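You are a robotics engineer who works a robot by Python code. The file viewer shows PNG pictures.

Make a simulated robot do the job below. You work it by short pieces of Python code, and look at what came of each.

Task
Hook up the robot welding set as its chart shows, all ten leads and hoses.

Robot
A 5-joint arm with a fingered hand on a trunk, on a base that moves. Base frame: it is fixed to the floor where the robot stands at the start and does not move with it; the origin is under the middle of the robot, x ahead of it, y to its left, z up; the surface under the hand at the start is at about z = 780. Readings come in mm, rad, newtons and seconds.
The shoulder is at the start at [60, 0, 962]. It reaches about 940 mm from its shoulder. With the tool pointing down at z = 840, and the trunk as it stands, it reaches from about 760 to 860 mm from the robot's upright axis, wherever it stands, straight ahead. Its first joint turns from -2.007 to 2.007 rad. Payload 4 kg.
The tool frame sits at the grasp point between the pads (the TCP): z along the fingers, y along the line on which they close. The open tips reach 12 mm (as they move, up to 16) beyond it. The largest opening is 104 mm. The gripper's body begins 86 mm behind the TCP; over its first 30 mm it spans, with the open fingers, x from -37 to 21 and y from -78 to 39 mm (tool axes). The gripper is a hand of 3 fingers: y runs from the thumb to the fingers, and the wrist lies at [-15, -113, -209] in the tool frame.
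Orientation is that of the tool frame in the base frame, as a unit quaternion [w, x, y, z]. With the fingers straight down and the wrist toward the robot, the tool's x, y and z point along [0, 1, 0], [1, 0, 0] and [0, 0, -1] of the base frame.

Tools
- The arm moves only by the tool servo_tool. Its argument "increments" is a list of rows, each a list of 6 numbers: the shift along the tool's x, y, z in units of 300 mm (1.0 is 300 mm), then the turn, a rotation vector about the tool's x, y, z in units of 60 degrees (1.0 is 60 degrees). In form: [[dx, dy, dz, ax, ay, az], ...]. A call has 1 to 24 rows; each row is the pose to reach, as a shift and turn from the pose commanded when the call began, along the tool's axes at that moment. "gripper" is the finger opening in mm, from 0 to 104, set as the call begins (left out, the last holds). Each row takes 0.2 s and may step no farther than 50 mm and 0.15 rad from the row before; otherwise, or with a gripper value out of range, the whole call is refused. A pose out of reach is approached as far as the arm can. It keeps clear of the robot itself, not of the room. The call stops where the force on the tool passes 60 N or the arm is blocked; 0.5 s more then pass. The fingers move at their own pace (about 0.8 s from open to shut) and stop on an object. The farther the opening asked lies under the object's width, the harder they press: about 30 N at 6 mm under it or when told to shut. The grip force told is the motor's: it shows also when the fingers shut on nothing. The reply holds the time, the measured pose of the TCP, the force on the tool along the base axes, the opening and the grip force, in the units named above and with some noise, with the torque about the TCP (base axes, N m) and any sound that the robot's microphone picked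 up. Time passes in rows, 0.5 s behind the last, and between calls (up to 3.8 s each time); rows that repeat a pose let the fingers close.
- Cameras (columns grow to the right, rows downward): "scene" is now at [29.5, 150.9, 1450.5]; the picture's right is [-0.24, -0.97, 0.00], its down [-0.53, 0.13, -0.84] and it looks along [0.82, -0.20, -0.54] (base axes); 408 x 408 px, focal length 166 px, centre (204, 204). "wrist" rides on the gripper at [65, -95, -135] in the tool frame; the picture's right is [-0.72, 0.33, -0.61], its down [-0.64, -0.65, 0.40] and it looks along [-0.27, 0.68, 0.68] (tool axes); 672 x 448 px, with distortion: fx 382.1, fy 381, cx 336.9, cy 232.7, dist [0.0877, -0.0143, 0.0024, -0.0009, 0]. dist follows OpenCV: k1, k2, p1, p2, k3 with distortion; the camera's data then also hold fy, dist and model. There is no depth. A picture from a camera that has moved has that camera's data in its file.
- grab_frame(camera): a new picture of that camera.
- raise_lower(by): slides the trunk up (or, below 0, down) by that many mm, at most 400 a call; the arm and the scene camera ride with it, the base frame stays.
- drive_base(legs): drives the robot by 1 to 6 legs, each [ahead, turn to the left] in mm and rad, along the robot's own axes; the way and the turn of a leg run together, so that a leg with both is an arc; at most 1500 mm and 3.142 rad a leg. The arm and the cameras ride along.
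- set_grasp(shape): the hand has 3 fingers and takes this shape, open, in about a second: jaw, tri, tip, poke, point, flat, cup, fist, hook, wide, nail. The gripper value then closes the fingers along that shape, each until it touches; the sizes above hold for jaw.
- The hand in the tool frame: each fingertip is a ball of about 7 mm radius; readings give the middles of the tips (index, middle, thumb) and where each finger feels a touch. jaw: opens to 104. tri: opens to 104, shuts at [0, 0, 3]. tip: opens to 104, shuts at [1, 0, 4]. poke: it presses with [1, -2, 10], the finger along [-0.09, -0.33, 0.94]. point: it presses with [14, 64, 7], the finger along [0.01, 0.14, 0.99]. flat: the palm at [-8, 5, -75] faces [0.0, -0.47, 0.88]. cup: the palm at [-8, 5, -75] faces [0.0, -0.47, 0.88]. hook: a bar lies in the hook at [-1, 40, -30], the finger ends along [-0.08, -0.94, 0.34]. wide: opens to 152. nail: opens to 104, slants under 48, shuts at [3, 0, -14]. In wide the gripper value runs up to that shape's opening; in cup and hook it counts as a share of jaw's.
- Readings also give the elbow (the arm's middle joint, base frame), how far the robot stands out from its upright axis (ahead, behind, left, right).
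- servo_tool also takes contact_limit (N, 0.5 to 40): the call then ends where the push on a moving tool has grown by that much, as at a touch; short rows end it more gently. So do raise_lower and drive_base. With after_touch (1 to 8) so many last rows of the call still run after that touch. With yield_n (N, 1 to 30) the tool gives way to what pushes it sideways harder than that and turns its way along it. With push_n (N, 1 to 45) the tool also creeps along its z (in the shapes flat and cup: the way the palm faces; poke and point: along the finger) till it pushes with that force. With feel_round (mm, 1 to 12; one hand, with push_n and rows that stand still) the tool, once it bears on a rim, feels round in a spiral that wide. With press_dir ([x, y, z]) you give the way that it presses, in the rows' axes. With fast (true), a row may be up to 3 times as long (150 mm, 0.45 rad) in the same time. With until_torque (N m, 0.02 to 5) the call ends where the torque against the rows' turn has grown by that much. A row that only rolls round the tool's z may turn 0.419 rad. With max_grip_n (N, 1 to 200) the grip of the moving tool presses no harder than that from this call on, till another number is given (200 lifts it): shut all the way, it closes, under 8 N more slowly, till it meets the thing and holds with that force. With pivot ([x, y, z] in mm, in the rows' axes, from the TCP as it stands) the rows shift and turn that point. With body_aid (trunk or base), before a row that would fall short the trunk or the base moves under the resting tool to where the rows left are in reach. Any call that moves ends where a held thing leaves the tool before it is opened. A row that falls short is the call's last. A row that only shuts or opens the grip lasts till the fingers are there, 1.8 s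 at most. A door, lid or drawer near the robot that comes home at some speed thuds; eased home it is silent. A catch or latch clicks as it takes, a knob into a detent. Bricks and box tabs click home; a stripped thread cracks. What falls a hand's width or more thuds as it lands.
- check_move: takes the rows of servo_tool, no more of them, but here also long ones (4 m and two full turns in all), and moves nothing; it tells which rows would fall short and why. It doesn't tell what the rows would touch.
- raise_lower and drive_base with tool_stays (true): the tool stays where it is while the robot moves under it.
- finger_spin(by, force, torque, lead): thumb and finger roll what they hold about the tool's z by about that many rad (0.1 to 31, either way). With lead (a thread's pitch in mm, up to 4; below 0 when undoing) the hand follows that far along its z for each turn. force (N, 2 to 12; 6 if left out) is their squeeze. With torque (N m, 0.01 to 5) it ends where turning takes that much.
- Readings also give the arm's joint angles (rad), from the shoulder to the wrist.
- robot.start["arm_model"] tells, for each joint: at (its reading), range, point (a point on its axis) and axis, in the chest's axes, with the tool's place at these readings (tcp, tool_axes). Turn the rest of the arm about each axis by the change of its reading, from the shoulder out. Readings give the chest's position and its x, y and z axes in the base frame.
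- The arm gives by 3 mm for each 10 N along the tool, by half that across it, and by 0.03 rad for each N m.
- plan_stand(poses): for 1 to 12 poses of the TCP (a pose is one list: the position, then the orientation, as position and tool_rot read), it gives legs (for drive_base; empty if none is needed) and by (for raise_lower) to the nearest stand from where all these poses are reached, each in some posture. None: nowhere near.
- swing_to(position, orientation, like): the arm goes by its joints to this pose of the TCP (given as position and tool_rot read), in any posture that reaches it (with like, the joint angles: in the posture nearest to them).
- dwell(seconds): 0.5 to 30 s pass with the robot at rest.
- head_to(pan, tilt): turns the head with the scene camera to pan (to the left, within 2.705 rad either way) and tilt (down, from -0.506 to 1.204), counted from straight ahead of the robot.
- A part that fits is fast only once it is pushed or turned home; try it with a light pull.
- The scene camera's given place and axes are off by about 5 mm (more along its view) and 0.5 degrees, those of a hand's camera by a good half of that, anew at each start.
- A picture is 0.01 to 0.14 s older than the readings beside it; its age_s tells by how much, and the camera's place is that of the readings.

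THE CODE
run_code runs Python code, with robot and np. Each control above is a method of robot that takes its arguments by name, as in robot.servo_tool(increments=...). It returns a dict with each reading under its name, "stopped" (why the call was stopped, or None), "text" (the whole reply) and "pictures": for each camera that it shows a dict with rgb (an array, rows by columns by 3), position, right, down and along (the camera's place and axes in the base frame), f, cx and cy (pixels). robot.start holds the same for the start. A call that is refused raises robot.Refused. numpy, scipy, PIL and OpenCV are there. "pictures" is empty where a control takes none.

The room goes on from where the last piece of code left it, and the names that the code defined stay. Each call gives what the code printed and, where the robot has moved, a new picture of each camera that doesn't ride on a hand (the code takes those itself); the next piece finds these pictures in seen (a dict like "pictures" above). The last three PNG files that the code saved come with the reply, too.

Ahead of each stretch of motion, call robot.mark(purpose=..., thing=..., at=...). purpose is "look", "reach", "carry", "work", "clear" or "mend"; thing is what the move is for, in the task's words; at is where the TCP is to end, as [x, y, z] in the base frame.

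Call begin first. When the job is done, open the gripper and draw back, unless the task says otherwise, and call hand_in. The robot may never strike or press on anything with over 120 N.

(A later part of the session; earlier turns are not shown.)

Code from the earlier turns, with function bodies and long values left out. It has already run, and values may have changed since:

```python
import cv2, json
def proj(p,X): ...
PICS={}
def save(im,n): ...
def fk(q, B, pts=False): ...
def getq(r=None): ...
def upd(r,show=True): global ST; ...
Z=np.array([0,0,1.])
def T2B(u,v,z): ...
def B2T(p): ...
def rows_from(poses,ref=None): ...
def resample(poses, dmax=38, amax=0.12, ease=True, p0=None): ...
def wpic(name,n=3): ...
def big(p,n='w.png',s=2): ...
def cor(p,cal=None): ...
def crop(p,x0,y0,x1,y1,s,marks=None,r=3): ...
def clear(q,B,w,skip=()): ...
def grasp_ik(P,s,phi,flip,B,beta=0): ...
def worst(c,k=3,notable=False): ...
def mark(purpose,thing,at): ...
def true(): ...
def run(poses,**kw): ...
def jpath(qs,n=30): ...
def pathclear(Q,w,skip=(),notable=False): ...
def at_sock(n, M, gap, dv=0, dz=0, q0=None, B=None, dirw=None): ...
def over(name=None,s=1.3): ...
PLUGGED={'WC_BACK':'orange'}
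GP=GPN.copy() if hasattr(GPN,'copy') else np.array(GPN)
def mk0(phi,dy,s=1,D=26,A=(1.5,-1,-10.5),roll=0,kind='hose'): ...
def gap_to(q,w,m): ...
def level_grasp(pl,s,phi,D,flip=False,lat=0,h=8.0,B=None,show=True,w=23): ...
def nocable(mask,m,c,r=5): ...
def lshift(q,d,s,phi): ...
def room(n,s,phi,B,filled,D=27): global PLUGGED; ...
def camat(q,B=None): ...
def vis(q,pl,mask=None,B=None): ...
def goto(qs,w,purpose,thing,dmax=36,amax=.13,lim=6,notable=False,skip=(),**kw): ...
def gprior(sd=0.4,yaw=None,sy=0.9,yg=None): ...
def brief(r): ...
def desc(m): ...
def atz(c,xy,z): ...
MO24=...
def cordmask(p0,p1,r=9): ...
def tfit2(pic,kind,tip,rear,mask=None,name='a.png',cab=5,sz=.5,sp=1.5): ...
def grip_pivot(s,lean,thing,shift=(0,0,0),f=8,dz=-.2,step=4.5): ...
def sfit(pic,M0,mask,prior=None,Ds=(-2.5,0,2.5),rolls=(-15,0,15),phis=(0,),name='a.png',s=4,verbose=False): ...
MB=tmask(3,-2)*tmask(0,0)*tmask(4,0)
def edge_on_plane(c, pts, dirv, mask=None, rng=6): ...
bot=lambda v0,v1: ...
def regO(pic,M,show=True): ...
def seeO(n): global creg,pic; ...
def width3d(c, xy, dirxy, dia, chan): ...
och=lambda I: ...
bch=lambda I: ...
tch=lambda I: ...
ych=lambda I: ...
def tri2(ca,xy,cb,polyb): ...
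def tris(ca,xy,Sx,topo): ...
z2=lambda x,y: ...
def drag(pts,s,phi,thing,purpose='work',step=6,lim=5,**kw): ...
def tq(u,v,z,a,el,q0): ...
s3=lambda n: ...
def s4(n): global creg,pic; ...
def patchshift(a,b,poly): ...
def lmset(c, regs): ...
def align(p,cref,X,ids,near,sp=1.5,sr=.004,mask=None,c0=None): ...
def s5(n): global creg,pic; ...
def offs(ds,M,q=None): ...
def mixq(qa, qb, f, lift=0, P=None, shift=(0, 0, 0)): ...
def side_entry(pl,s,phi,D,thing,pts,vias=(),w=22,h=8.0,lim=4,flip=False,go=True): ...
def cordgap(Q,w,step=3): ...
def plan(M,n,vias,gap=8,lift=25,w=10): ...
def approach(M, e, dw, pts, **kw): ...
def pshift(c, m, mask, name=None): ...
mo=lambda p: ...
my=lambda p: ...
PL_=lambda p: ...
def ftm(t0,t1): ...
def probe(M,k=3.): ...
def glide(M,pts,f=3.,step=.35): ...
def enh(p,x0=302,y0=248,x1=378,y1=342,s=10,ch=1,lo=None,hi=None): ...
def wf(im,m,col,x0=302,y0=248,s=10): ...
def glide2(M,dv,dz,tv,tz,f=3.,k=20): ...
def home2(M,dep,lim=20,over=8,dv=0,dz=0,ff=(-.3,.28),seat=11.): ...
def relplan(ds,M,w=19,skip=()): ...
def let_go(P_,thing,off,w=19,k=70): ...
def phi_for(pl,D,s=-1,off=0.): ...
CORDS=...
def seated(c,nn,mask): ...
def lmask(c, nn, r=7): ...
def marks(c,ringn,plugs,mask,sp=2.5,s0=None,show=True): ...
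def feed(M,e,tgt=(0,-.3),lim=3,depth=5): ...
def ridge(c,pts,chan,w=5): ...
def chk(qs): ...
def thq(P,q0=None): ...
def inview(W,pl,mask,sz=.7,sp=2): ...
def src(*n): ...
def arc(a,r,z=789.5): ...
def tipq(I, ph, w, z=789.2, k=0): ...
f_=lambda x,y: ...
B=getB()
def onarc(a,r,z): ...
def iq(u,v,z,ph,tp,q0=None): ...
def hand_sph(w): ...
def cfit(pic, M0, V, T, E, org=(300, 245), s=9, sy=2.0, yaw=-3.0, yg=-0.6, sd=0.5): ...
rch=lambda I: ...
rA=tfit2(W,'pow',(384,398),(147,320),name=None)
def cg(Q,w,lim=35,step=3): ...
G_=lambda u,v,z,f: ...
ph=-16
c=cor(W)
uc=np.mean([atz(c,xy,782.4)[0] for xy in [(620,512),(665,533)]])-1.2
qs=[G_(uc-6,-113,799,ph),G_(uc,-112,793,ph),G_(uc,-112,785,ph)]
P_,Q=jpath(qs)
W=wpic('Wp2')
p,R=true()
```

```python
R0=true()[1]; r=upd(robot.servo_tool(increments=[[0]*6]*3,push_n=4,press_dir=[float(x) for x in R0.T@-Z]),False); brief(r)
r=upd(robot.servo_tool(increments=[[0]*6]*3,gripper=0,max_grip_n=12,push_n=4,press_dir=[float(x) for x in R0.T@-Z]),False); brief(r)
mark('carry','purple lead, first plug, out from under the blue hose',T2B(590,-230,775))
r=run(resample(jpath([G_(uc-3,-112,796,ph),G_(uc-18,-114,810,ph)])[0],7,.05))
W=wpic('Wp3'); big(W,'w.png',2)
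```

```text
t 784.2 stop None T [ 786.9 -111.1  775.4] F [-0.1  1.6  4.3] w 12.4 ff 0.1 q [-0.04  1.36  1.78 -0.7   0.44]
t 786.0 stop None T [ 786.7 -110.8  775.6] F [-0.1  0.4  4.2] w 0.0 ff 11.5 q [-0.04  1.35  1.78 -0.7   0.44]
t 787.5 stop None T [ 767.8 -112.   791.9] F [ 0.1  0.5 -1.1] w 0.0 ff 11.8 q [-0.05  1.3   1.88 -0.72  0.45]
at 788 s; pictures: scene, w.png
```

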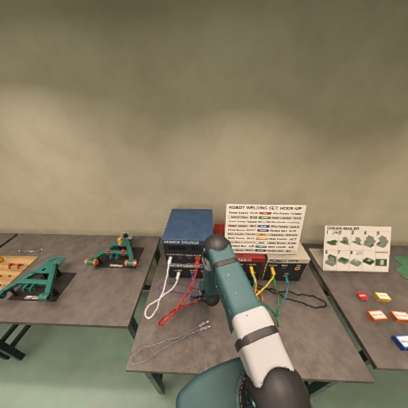

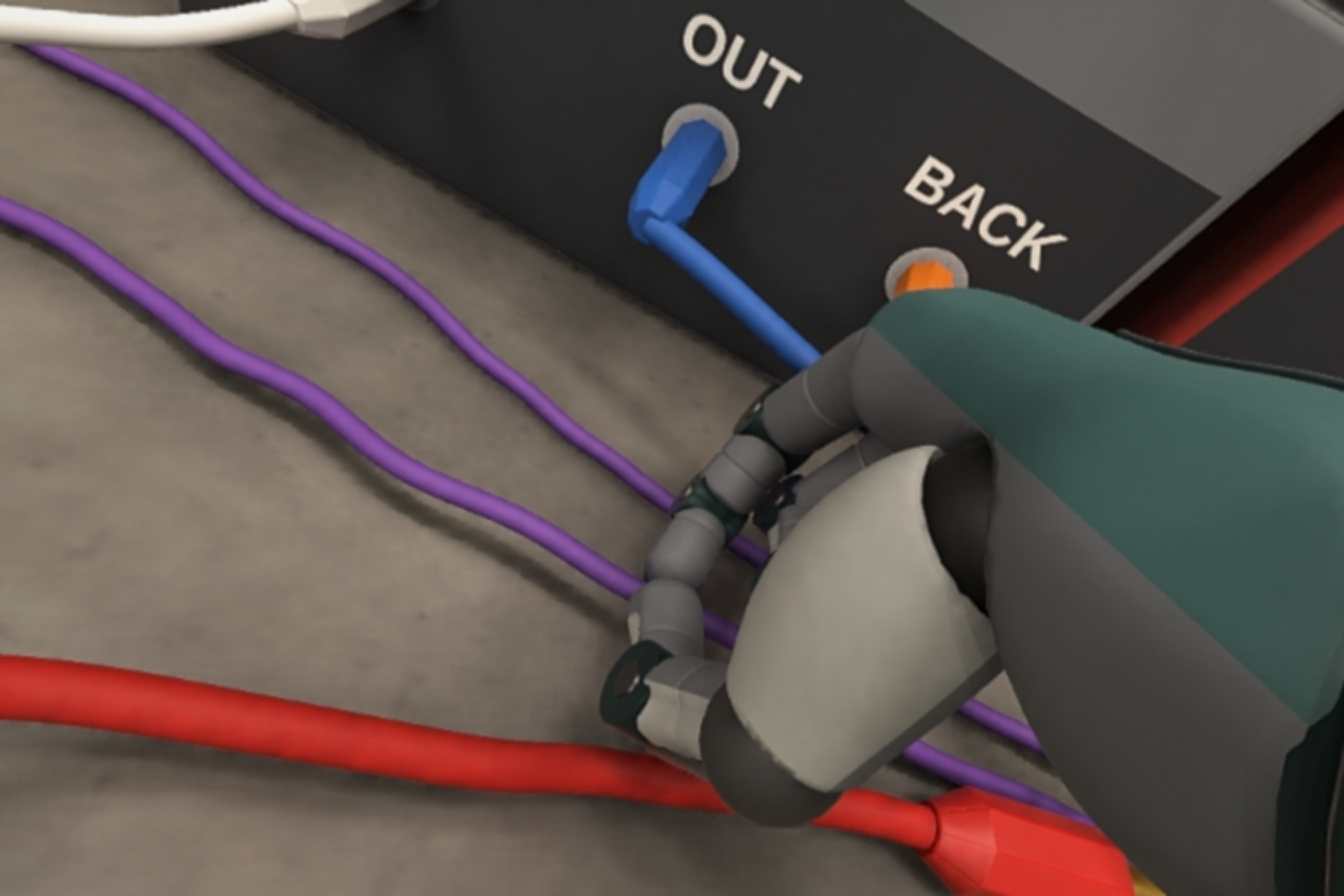

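```python
qs=[G_(735,-122,845,-16),G_(695,-145,905,-14),G_(660,-200,940,-10),G_(635,-270,942,-6)]
P_,Q=jpath(qs); print(pathclear(Q,5),cg(Q,5)); Pr=resample(P_,14,.08); print(len(Pr))
r=run(Pr)
W=wpic('Wp4'); big(W,'w.png',2); S=over('Sx6')
```

```text
[('table', 18.2, (0, 0)), ('WC_BACK', 27.3, (8, 0)), ('WC_OUT', 46.2, (6, 0))] {'blue': ((0.0, 6), 0), 'red1': ((33.4, 54), 0), 'redA': ((16.1, 27), 0), 'oback': ((24.3, 6), 0)}
21
t 792.2 stop None T [ 644.6 -269.   920.9] F [ 0.8  0.7 -0.7] w 0.0 ff 11.5 q [ 0.25  0.88  2.56 -0.94  0.17]
at 793 s; pictures: scene, w.png, o2.png
```

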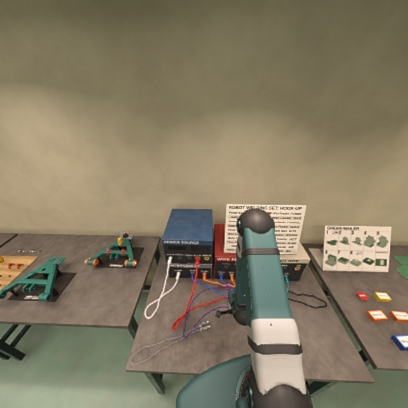

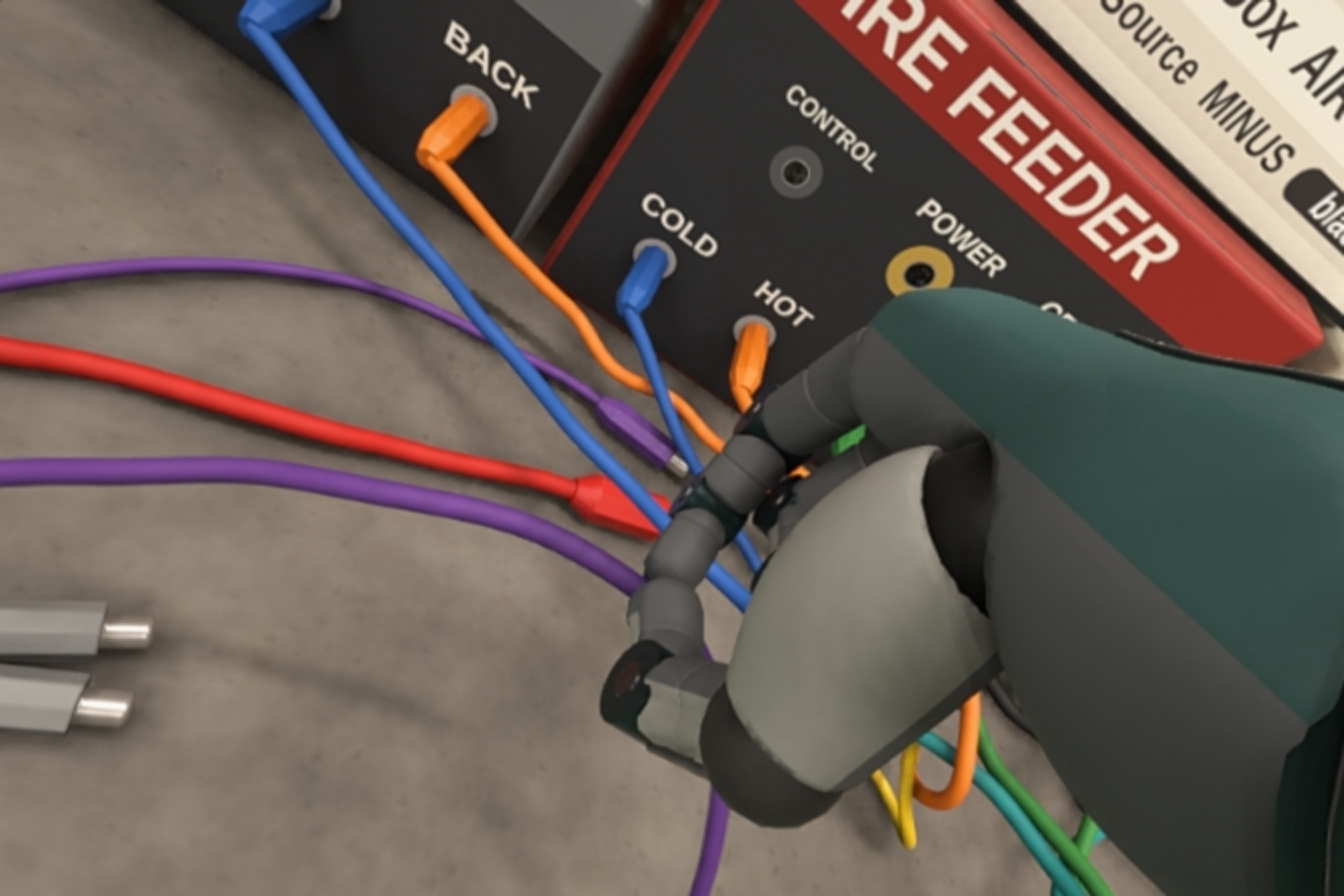

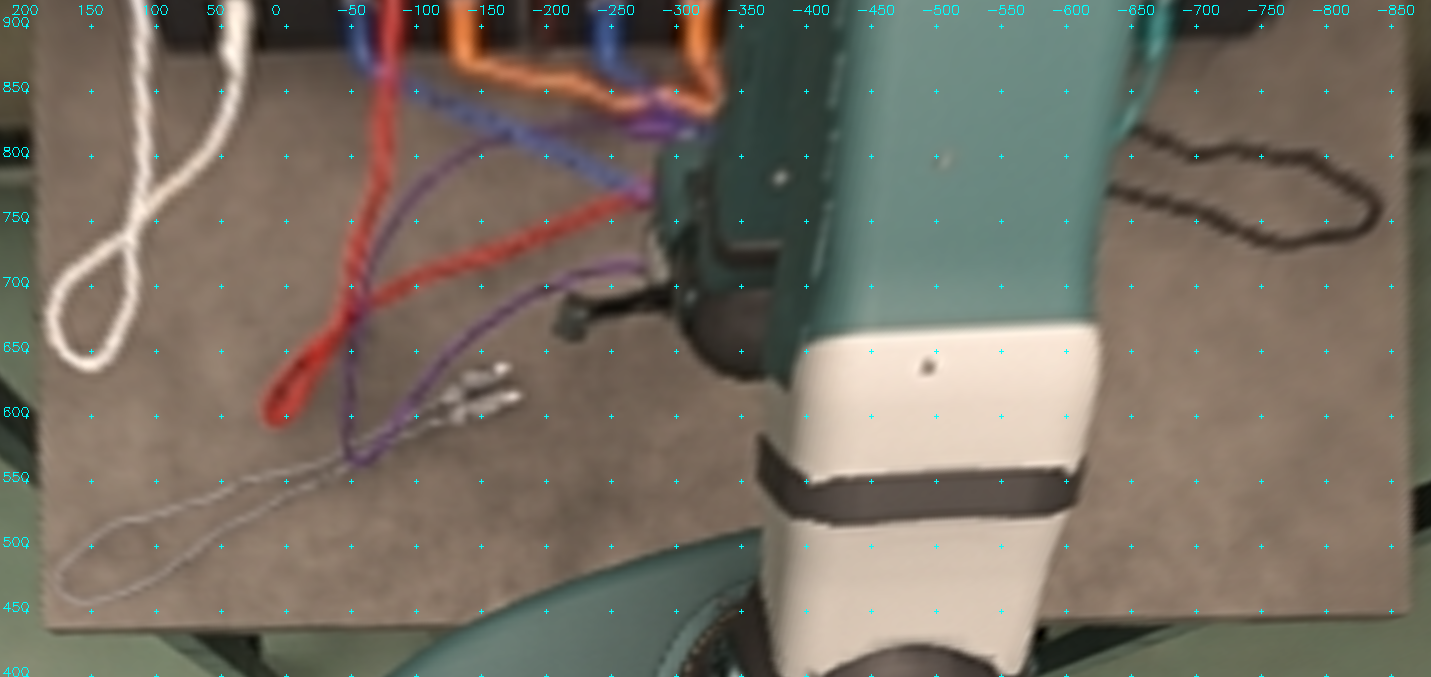

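```python
c=cor(W); pch=lambda I:(I[...,0]+I[...,2])/2-I[...,1]
p,R=true(); print('pinch',B2T(p+R@GP).round(0))
for dia in (4.6,):
    for xy,d_ in [((620,578),(.8,.6)),((500,515),(1,.3)),((300,475),(1,.1)),((100,470),(1,0)),((716,825),(-.1,1)),((706,872),(-.2,1)),((60,277),(1,-.1)),((200,265),(1,0)),((380,292),(1,.3)),((560,372),(1,.6))]: print(xy,width3d(c,xy,d_,dia,pch))
print('red',atz(c,(577,490),790.5),'p2',atz(c,(600,402),788),atz(c,(685,470),788))
save(cv2.resize(S['rgb'][255:365,130:270],None,fx=9,fy=9,interpolation=cv2.INTER_CUBIC),'s.png')
```

```text
pinch [ 645. -268.  935.]
(620, 578) (array([ 631., -248.,  948.]), np.float64(12.1))
(500, 515) (array([ 630., -223.,  946.]), np.float64(12.5))
(300, 475) (array([ 624., -190.,  934.]), np.float64(12.9))
(100, 470) (array([ 617., -162.,  914.]), np.float64(13.0))
(716, 825) (array([ 611., -303.,  912.]), np.float64(10.3))
(706, 872) (array([ 607., -313.,  897.]), np.float64(9.8))
(60, 277) (array([ 687., -103.,  853.]), np.float64(8.9))
(200, 265) (array([ 725., -116.,  839.]), np.float64(7.4))
(380, 292) (array([ 747., -162.,  850.]), np.float64(6.6))
(560, 372) (array([ 761., -230.,  850.]), np.float64(5.9))
red (np.float64(763.0), np.float64(-269.0), np.float64(790.0)) p2 (np.float64(821.0), np.float64(-261.0), np.float64(788.0)) (np.float64(814.0), np.float64(-317.0), np.float64(788.0))
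at 793 s; pictures: s.png
```

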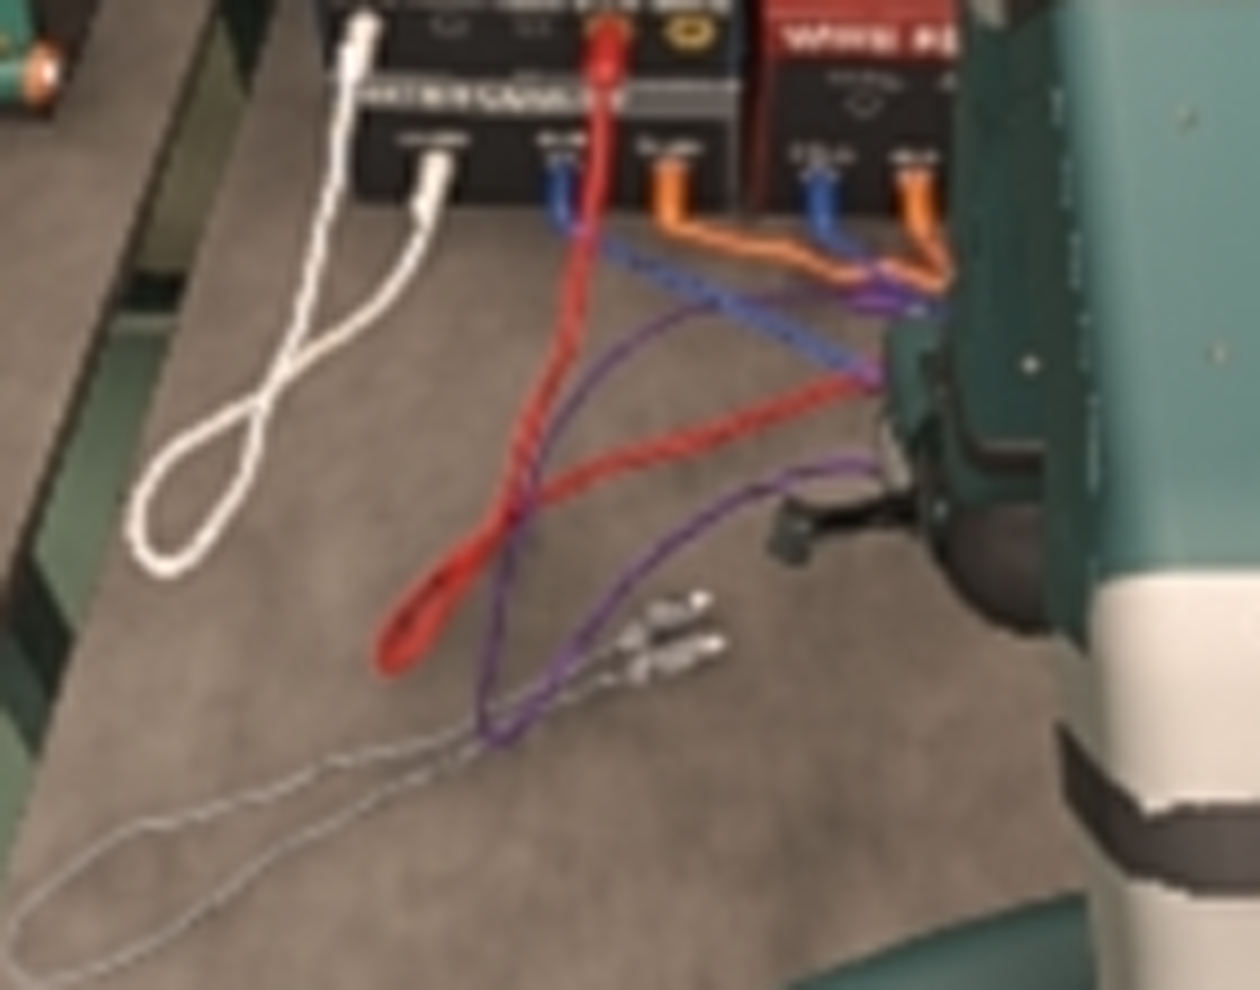

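```python
qs=[G_(640,-255,895,-4),G_(636,-228,845,-4),G_(634,-200,806,-4)]
P_,Q=jpath(qs); print(pathclear(Q,5),cg(Q,5)); Pr=resample(P_,13,.08); print(len(Pr)); print(robot.check_move(increments=rows_from(Pr,true()))['text'][:100])
r=run(Pr)
W=wpic('Wp5'); big(W,'w.png',2); S=over('Sx7')
```

```text
[('table', 17.0, (0, 90)), ('WF_COLD', 155.8, (6, 61)), ('WC_BACK', 161.0, (6, 90))] {}
13
every row is in reach
fingertips at the last pose, as now bent (base frame): [[668.0, -15.0, 803.0],
t 795.8 stop None T [ 635.  -202.   791.6] F [ 0.4 -0.1  1.2] w 0.0 ff 12.3 q [ 0.04  1.32  2.25 -1.07  0.12]
at 796 s; pictures: scene, w.png, o2.png
```

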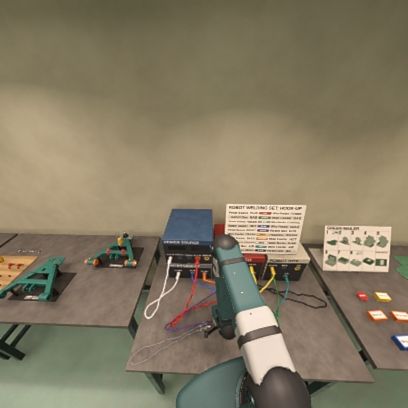

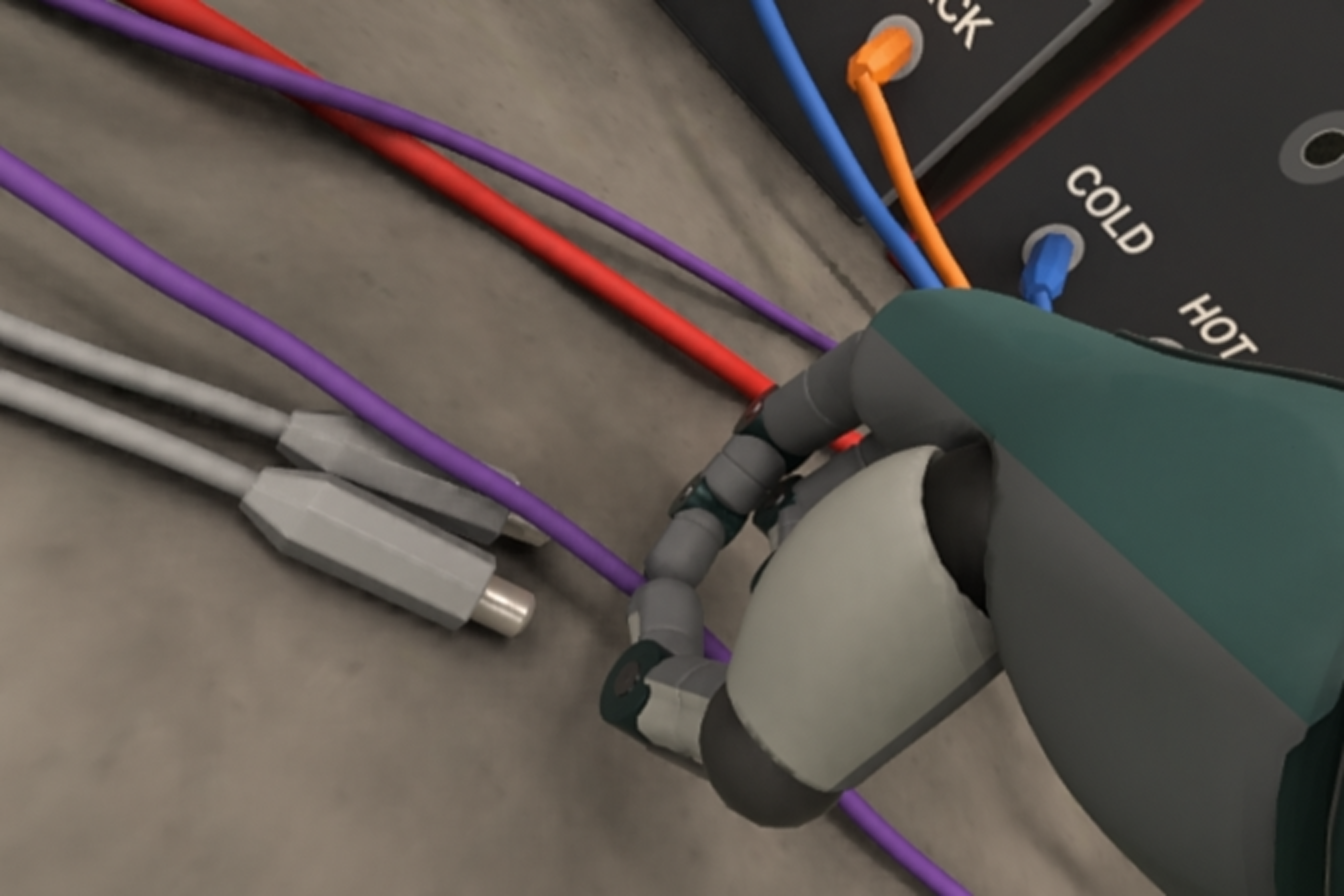

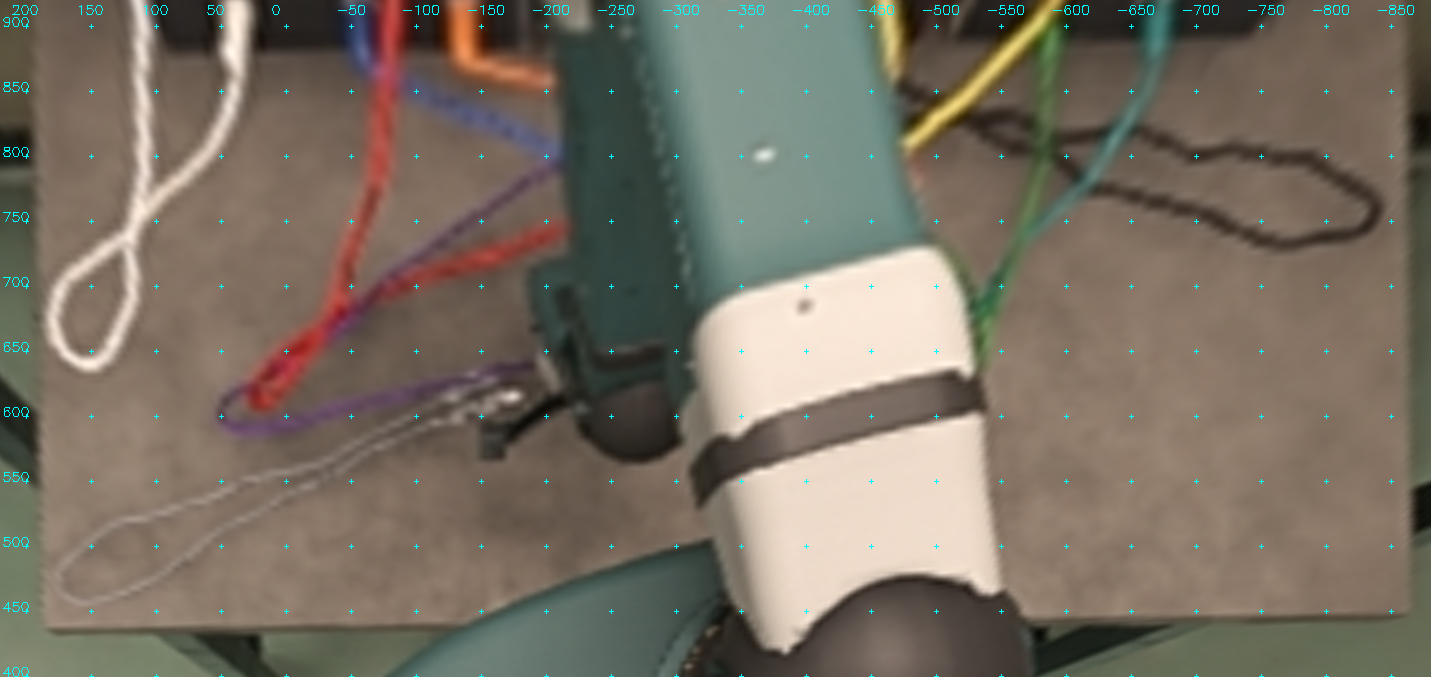

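```python
c=cor(W); print([np.array(atz(c,xy,z)).tolist() for xy in [(850,800),(960,890)] for z in (784,792)])
r=upd(robot.servo_tool(increments=[[0]*6]*2,gripper=23,max_grip_n=200),False); brief(r)
qs=[G_(632,-215,835,-4),G_(615,-300,875,-2),G_(605,-365,872,0)]
P_,Q=jpath(qs); print(cg(Q,23,60)); r=goto(qs,23,'reach','purple lead, first plug',dmax=26)
W=wpic('Wp6'); big(W,'w.png',2); S=over('Sx8')
```

```text
[[642.0, -274.0, 784.0], [636.0, -268.0, 792.0], [646.0, -314.0, 784.0], [640.0, -306.0, 792.0]]
t 797.0 stop None T [ 635.1 -201.8  791.8] F [-0.5 -0.4  1. ] w 23.6 ff 0.0 q [ 0.04  1.32  2.25 -1.07  0.12]
{'teal1': ((57.9, 2), 90), 'blue': ((22.1, 6), 87)}
path [('table', 17.6, (0, 0)), ('WC_BACK', 155.8, (6, 0)), ('WF_COLD', 156.1, (6, 14))]
t 799.3 stop None T [ 602.3 -367.1  855.2] F [ 0.6 -0.4  0. ] w 23.6 ff 0.1 q [ 0.55  1.16  2.5  -1.17  0.  ]
at 799 s; pictures: scene, w.png, o2.png
```

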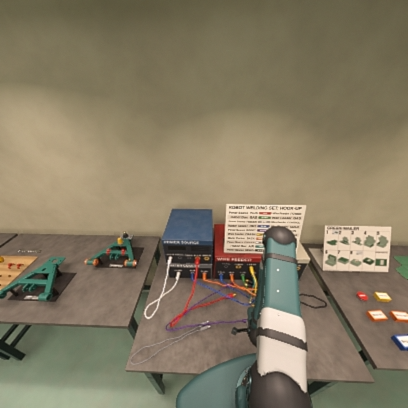

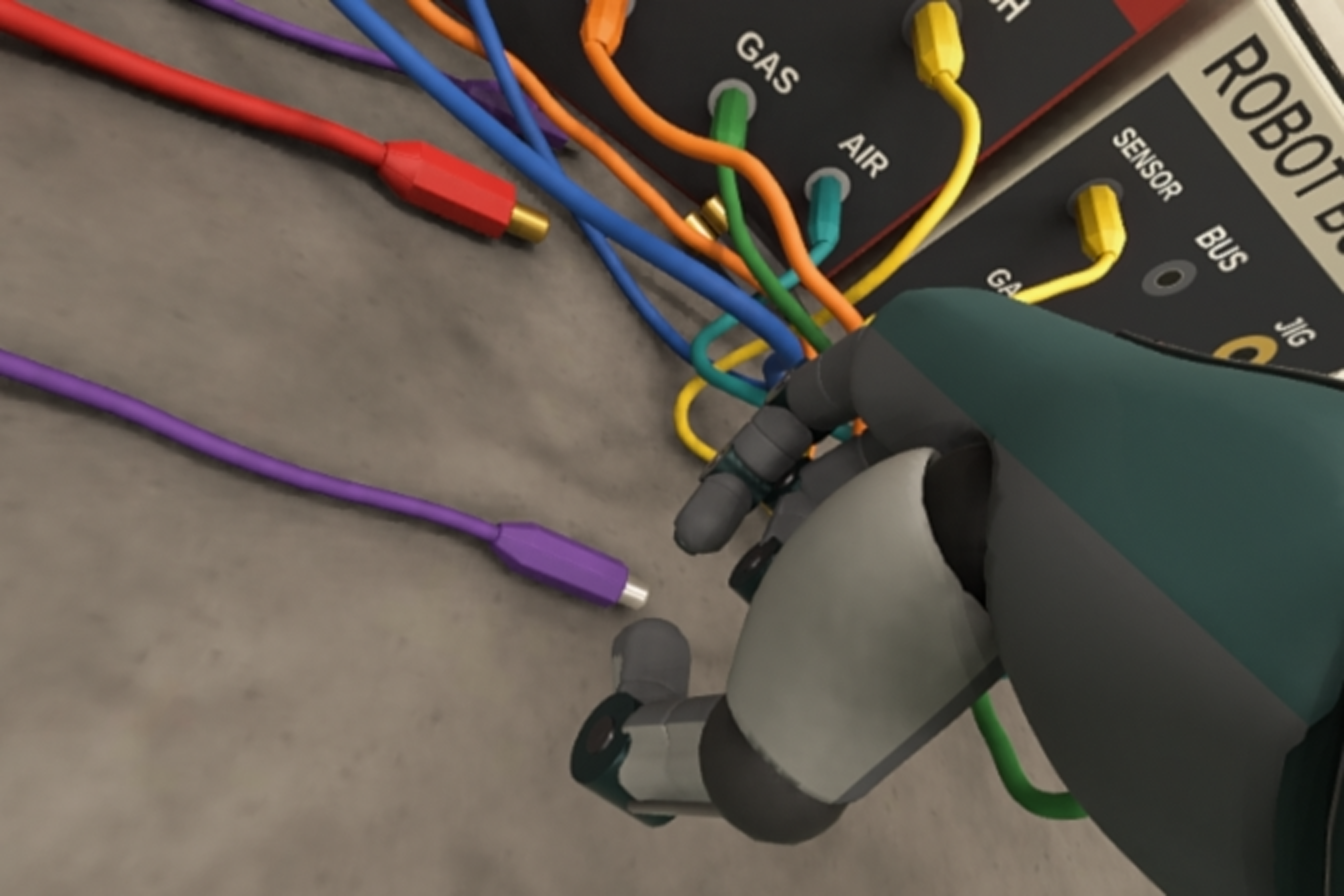

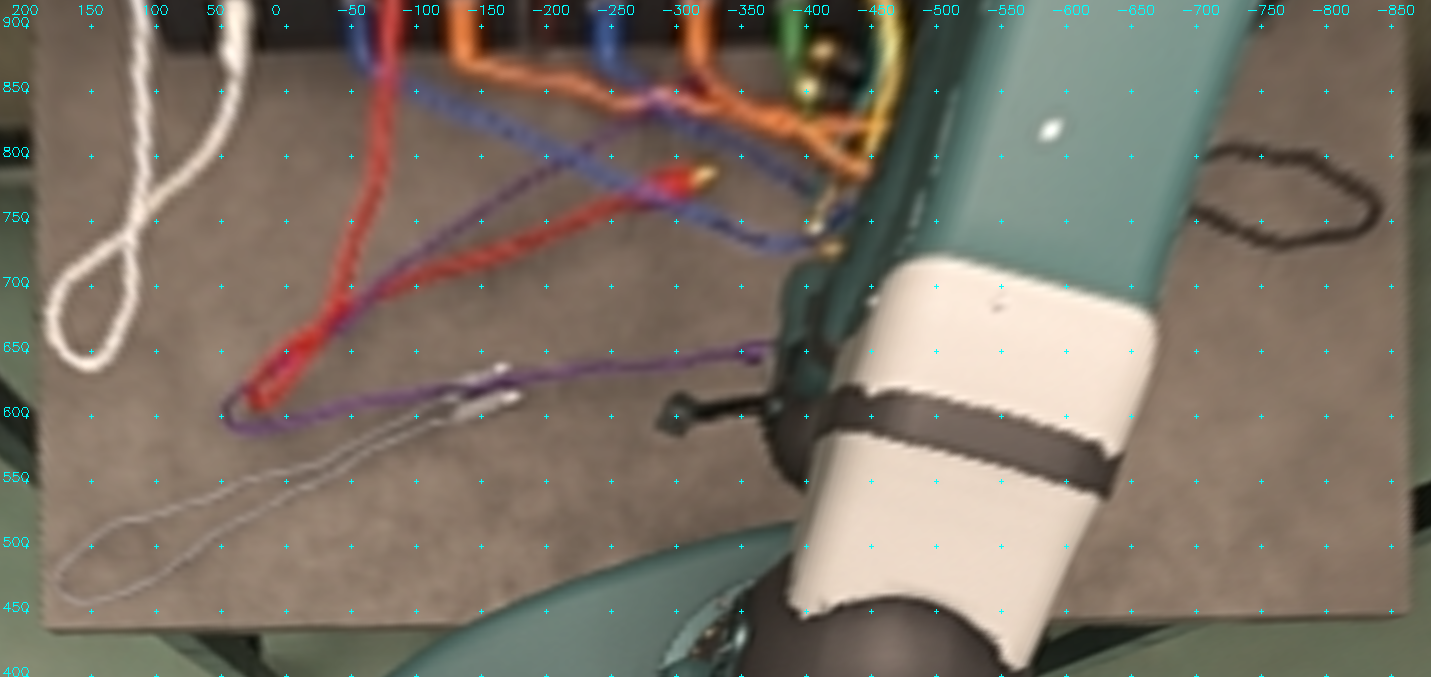

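```python
c=cor(W); p1=tfit2(W,'ctl',(646,598),(498,535)); rA=tfit2(W,'pow',(546,228),(384,157),name=None)
cb=cor(PICS['Wp0']); polyb=[(215,0),(300,130),(400,290),(470,410),(550,520),(625,625),(695,695),(800,850),(860,890)]
bl=[]
for xy in [(380,35),(480,125),(560,183),(640,238),(720,288),(775,325),(790,350)]: t_=tri2(c,xy,cb,polyb); bl.append(t_[0]); print(xy,t_,width3d(c,xy,(.8,.6),7.3,bch))
print('yel',[np.array(atz(c,xy,785)).tolist() for xy in [(682,420),(710,455)]])
ph=phi_for(p1,27.5); q=level_grasp(p1,-1,ph,27.5)
```

```text
0.29 mid [ 643.4 -372.2  787.8] ang -87.2 pitch -0.9 tip [ 645. -403.  787.] tail [ 642. -346.  788.]
0.55 mid [ 768.5 -290.7  790.4] ang -73.0 pitch -0.6 tip [ 779. -327.  790.] tail [ 761. -266.  791.]
(380, 35) (array([ 760., -251.,  832.]), np.float64(0.1)) (array([ 756., -251.,  835.]), np.float64(12.4))
(480, 125) (array([ 744., -286.,  838.]), np.float64(0.1)) (array([ 715., -284.,  860.]), np.float64(13.8))
(560, 183) (array([ 726., -311.,  851.]), np.float64(0.2)) (array([ 703., -307.,  867.]), np.float64(13.8))
(640, 238) (array([ 717., -338.,  858.]), np.float64(0.4)) (array([ 690., -329.,  877.]), np.float64(14.1))
(720, 288) (array([ 698., -359.,  874.]), np.float64(0.3)) (array([ 655., -338.,  904.]), np.float64(17.1))
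(775, 325) (array([ 689., -375.,  881.]), np.float64(0.1)) (array([ 679., -369.,  888.]), np.float64(13.9))
(790, 350) (array([ 694., -388.,  874.]), np.float64(0.0)) (array([ 621., -340.,  924.]), np.float64(21.1))
yel [[733.0, -411.0, 785.0], [723.0, -428.0, 785.0]]
phi 11.553029001299432 e 0.0 off 0.0 q [ 0.5   1.37  2.21 -1.11 -0.33] own (2.1, 24) [('WF_GAS', 144.0, 6), ('WF_HOT', 147.0, 6)]
at 799 s; pictures: a.png
```

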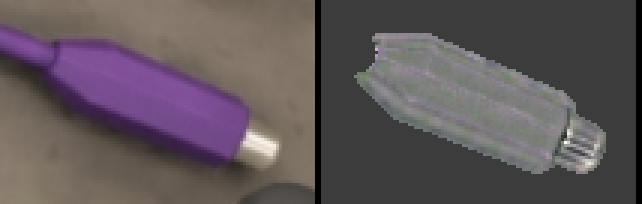

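```python
CORDS['blue']=([(835,-65,836),(823,-95,832),(805,-154,826),(776,-208,833),(760,-251,832),(744,-286,838),(726,-311,851),(717,-338,858),(698,-359,874),(689,-375,881),(694,-388,874),(715,-410,830)],3.5)
qg=level_grasp(p1,-1,ph,27.5,w=23); qs=[lshift(qg,T2B(-17,0,40),-1,ph),lshift(qg,Z*16,-1,ph),lshift(qg,Z*4,-1,ph),lshift(qg,-Z*1.2,-1,ph)]
P_,Q=jpath(qs); print(cg(Q,23),min(gap_to(q,23,p1) for q in Q[::3])); mark('reach','purple lead, first plug',fk(qg,B)[0])
r=run(resample(P_[:61],14,.1,ease=False)+resample(P_[60:],4,.05),contact_limit=3.5)
W=wpic('Wp7'); big(W,'w.png',2); p1b=inview(W,p1,nocable(MO24,p1,cor(W),5))
```

```text
phi 11.553029001299432 e 0.0 off 0.0 q [ 0.5   1.37  2.21 -1.11 -0.33] own (2.1, 24) [('WF_GAS', 144.0, 6), ('WF_HOT', 147.0, 6)]
{'teal1': ((12.0, 19), 120), 'g1': ((27.8, 20), 102), 'blue': ((4.2, 36), 96)} (2.1, 24)
t 804.2 stop None T [ 644.3 -371.4  776.7] F [-0.9  0.1 -0.2] w 23.6 ff 0.1 q [ 0.5   1.37  2.22 -1.13 -0.33]
0.25 mid [ 644.3 -371.8  787.4] ang -85.5 pitch -2.7 tip [ 647. -403.  786.] tail [ 642. -346.  789.] D 25.3 axis [  3.    0.  -11.1] yaw 1.8
at 804 s; pictures: scene, w.png, a.png
```

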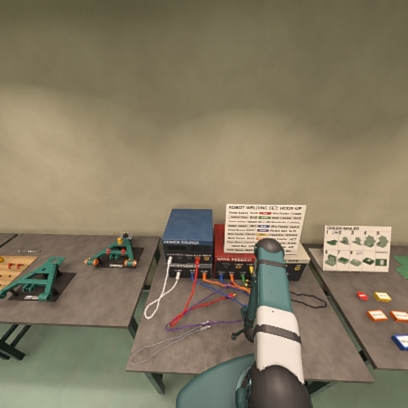

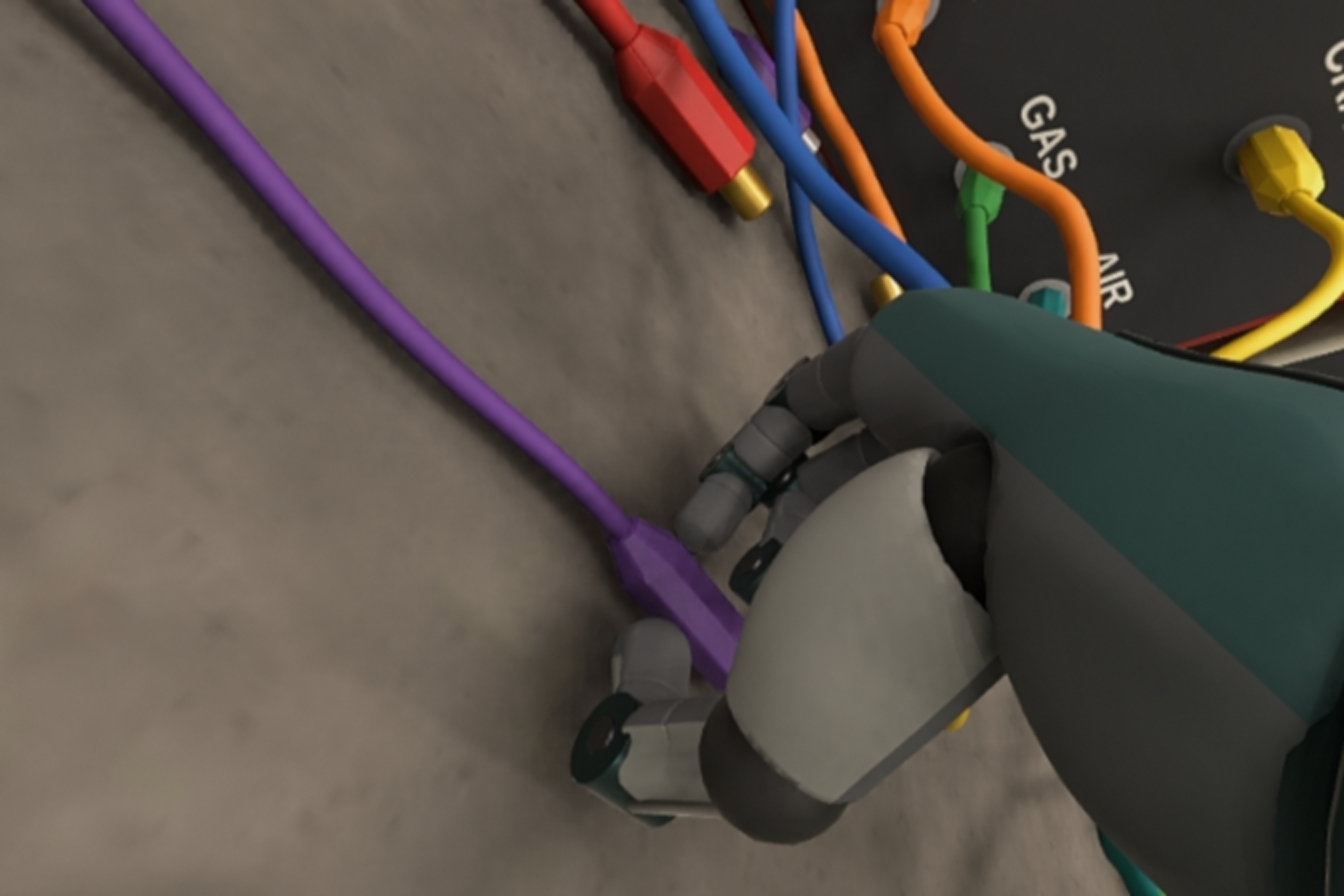

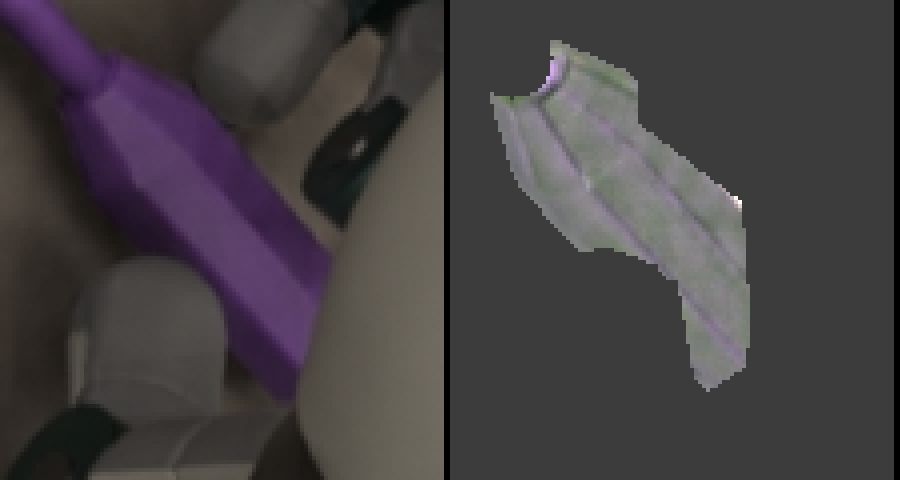

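```python
q=lshift(getq(),-Z*2.2-p1b[1]*2.2,-1,ph); r=run(resample(jpath([q])[0],4,.05)); 
grip_pivot(-1,34,'purple lead, first plug',shift=T2B(-3,3,0),dz=-.3)
W=wpic('Wp8'); big(W,'w.png',2); MT_=MB*cordmask((645,525),(590,380),7)
M=sfit(W,mk0(28,-.05,-1,27,A=(2.3,-.7,-15),kind='ctl'),MT_,prior=gprior(sd=.2,sy=.8,yg=-.6,yaw=-4))
n='PS_ROBOT'; print(room(n,-1,np.degrees(np.arcsin(M[1][2])),B,list(PLUGGED),27))
```

```text
t 805.3 stop None T [ 642.9 -368.1  774.3] F [ 0.2 -1.4  2.4] w 23.7 ff 0.0 q [ 0.49  1.38  2.21 -1.12 -0.33]
    touch: [[5.2, 14.0, -7.2], -, -]
t 807.0 stop None T [ 643.1 -368.   774.6] F [ 0.3 -1.2  4.1] w 11.1 ff 8.0 q [ 0.49  1.38  2.21 -1.11 -0.33]
    touch: [[4.1, 9.9, -11.3], -, [2.6, -8.4, -15.4]]
t 808.6 stop None T [ 644.1 -367.4  777.6] F [ 1.9 -2.2  7.8] w 10.6 ff 7.8 q [ 0.43  1.49  2.21 -1.4  -0.84]
    touch: [[5.7, 7.8, -12.2], -, [3.2, -8.7, -15.3]]
t 809.3 stop None T [ 644.1 -366.9  777.2] F [ 0.4 -0.8  6.2] w 9.7 ff 30.4 q [ 0.43  1.49  2.21 -1.4  -0.84]
    touch: [[3.1, 7.7, -12.5], -, [1.6, -7.8, -15.9]]
    [(np.float64(0.24), [-37.4, -2.5, -3.7]), (np.float64(0.24), [-37.4, -2.5, -3.6]), (np.float64(0.25), [-37.5, -2.6, -3.9]), (np.float64(0.25), [-37.4, -2.4, -3.7])]
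   cost 0.24   A [  2.4  -0.6 -15.8] D 30.3 phi 16.7 yaw -4.3 tip [-37.5  -2.5  -3.8]
(np.float64(2.049163026199847e-12), [('PS', 8.3, 36), ('PS_PLUS', 16.9, 26)], np.float64(-31.263887236936682))
at 809 s; pictures: scene, w.png, a.png
```

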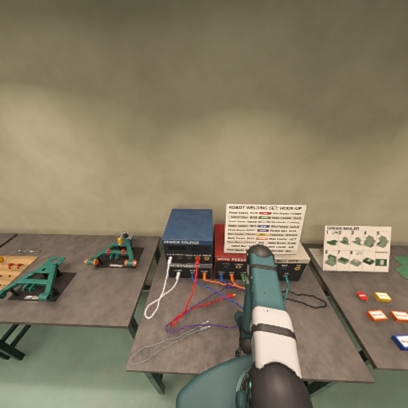

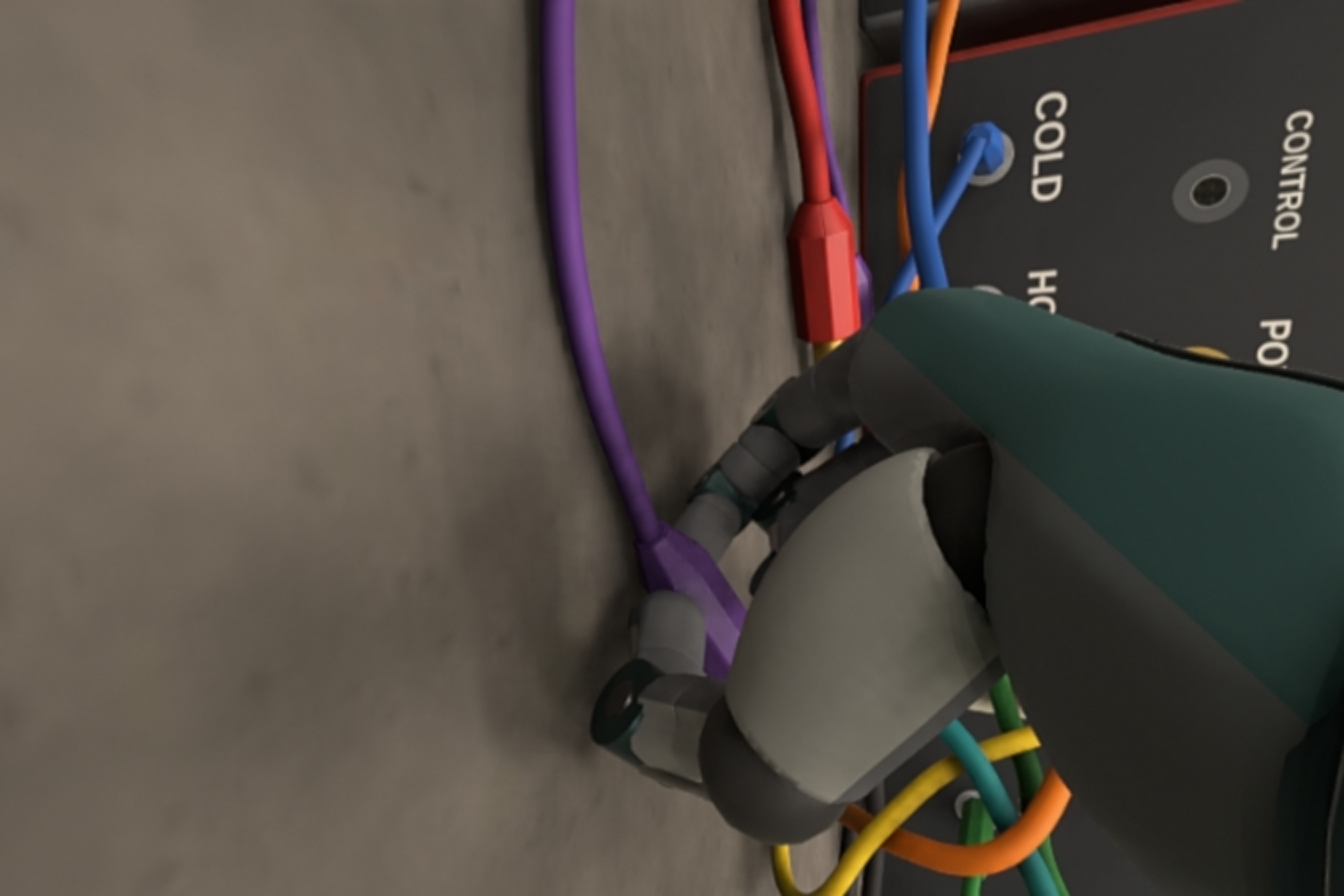

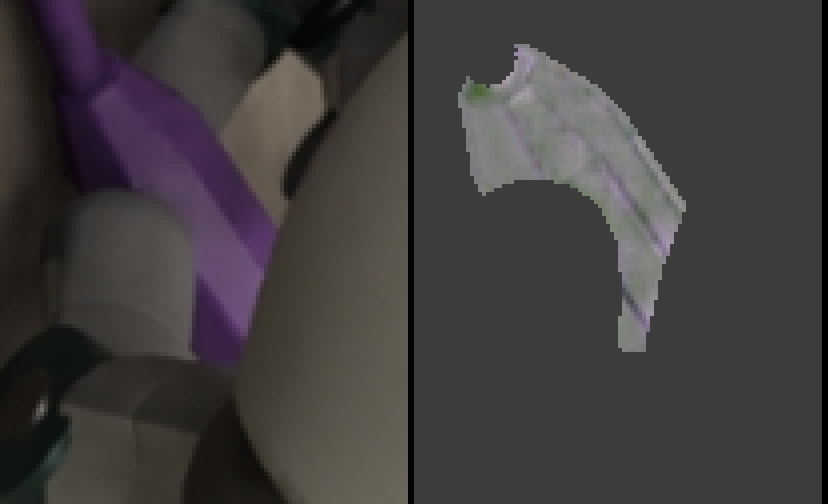

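```python
CORDS['white']=([(835,62,987),(800,72,975),(765,85,930),(720,110,860),(660,150,820)],3)
qa=getq(); qe,e=at_sock(n,M,23,dz=20)
qs=[mixq(qa,qe,.03,P=(638,-358,825)),mixq(qa,qe,.3,P=(640,-290,930)),mixq(qa,qe,.65,P=(675,-175,1025)),mixq(qa,qe,.92,P=(745,-72,1048)),qe]
P_,Q=jpath(qs); print(pathclear(Q[10:],11),cg(Q,11)); Pr=resample(P_,32,.12); print(len(Pr)); print(robot.check_move(increments=rows_from(Pr,true()))['text'][:200])
print(Q.min(0).round(2),Q.max(0).round(2))
```

```text
[('table', 29.0, (0, 0)), ('PS_PLUS', 33.5, (25, 140)), ('PS', 45.8, (36, 140))] {'blue': ((24.6, 19), 18), 'red1': ((33.8, 25), 150)}
19
every row is in reach
fingertips at the last pose, as now bent (base frame): [[797.0, 183.0, 995.0], [793.0, 196.0, 1041.0], [803.0, 164.0, 1010.0]]
[-0.24  0.48  1.59 -1.4  -1.28] [ 0.43  1.49  2.56  0.45 -0.84]
at 809 s; pictures: scene
```

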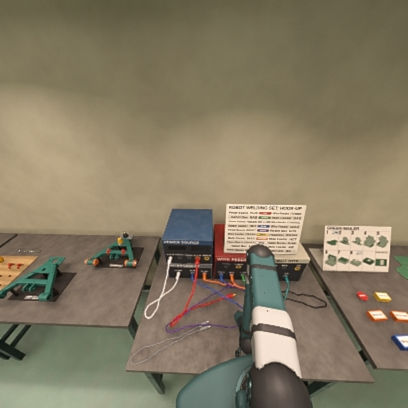

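```python
mark('carry','purple lead, first plug, to Power Source ROBOT',fk(qe,B)[0]); r=run(Pr)
pic=wpic('Wp9',5); big(pic,'w.png',2); save(crop(pic,300,245,390,355,9),'a.png'); S=over('Sx9')
```

```text
t 813.8 stop None T [822.  -57.5 989.3] F [-0.2 -0.4  0.6] w 8.4 ff 13.4 q [-0.22  0.88  1.59  0.44 -1.27]
    touch: [[3.8, 6.8, -12.9], -, [2.9, -8.5, -14.7]]
at 814 s; pictures: scene, w.png, a.png, o2.png
```

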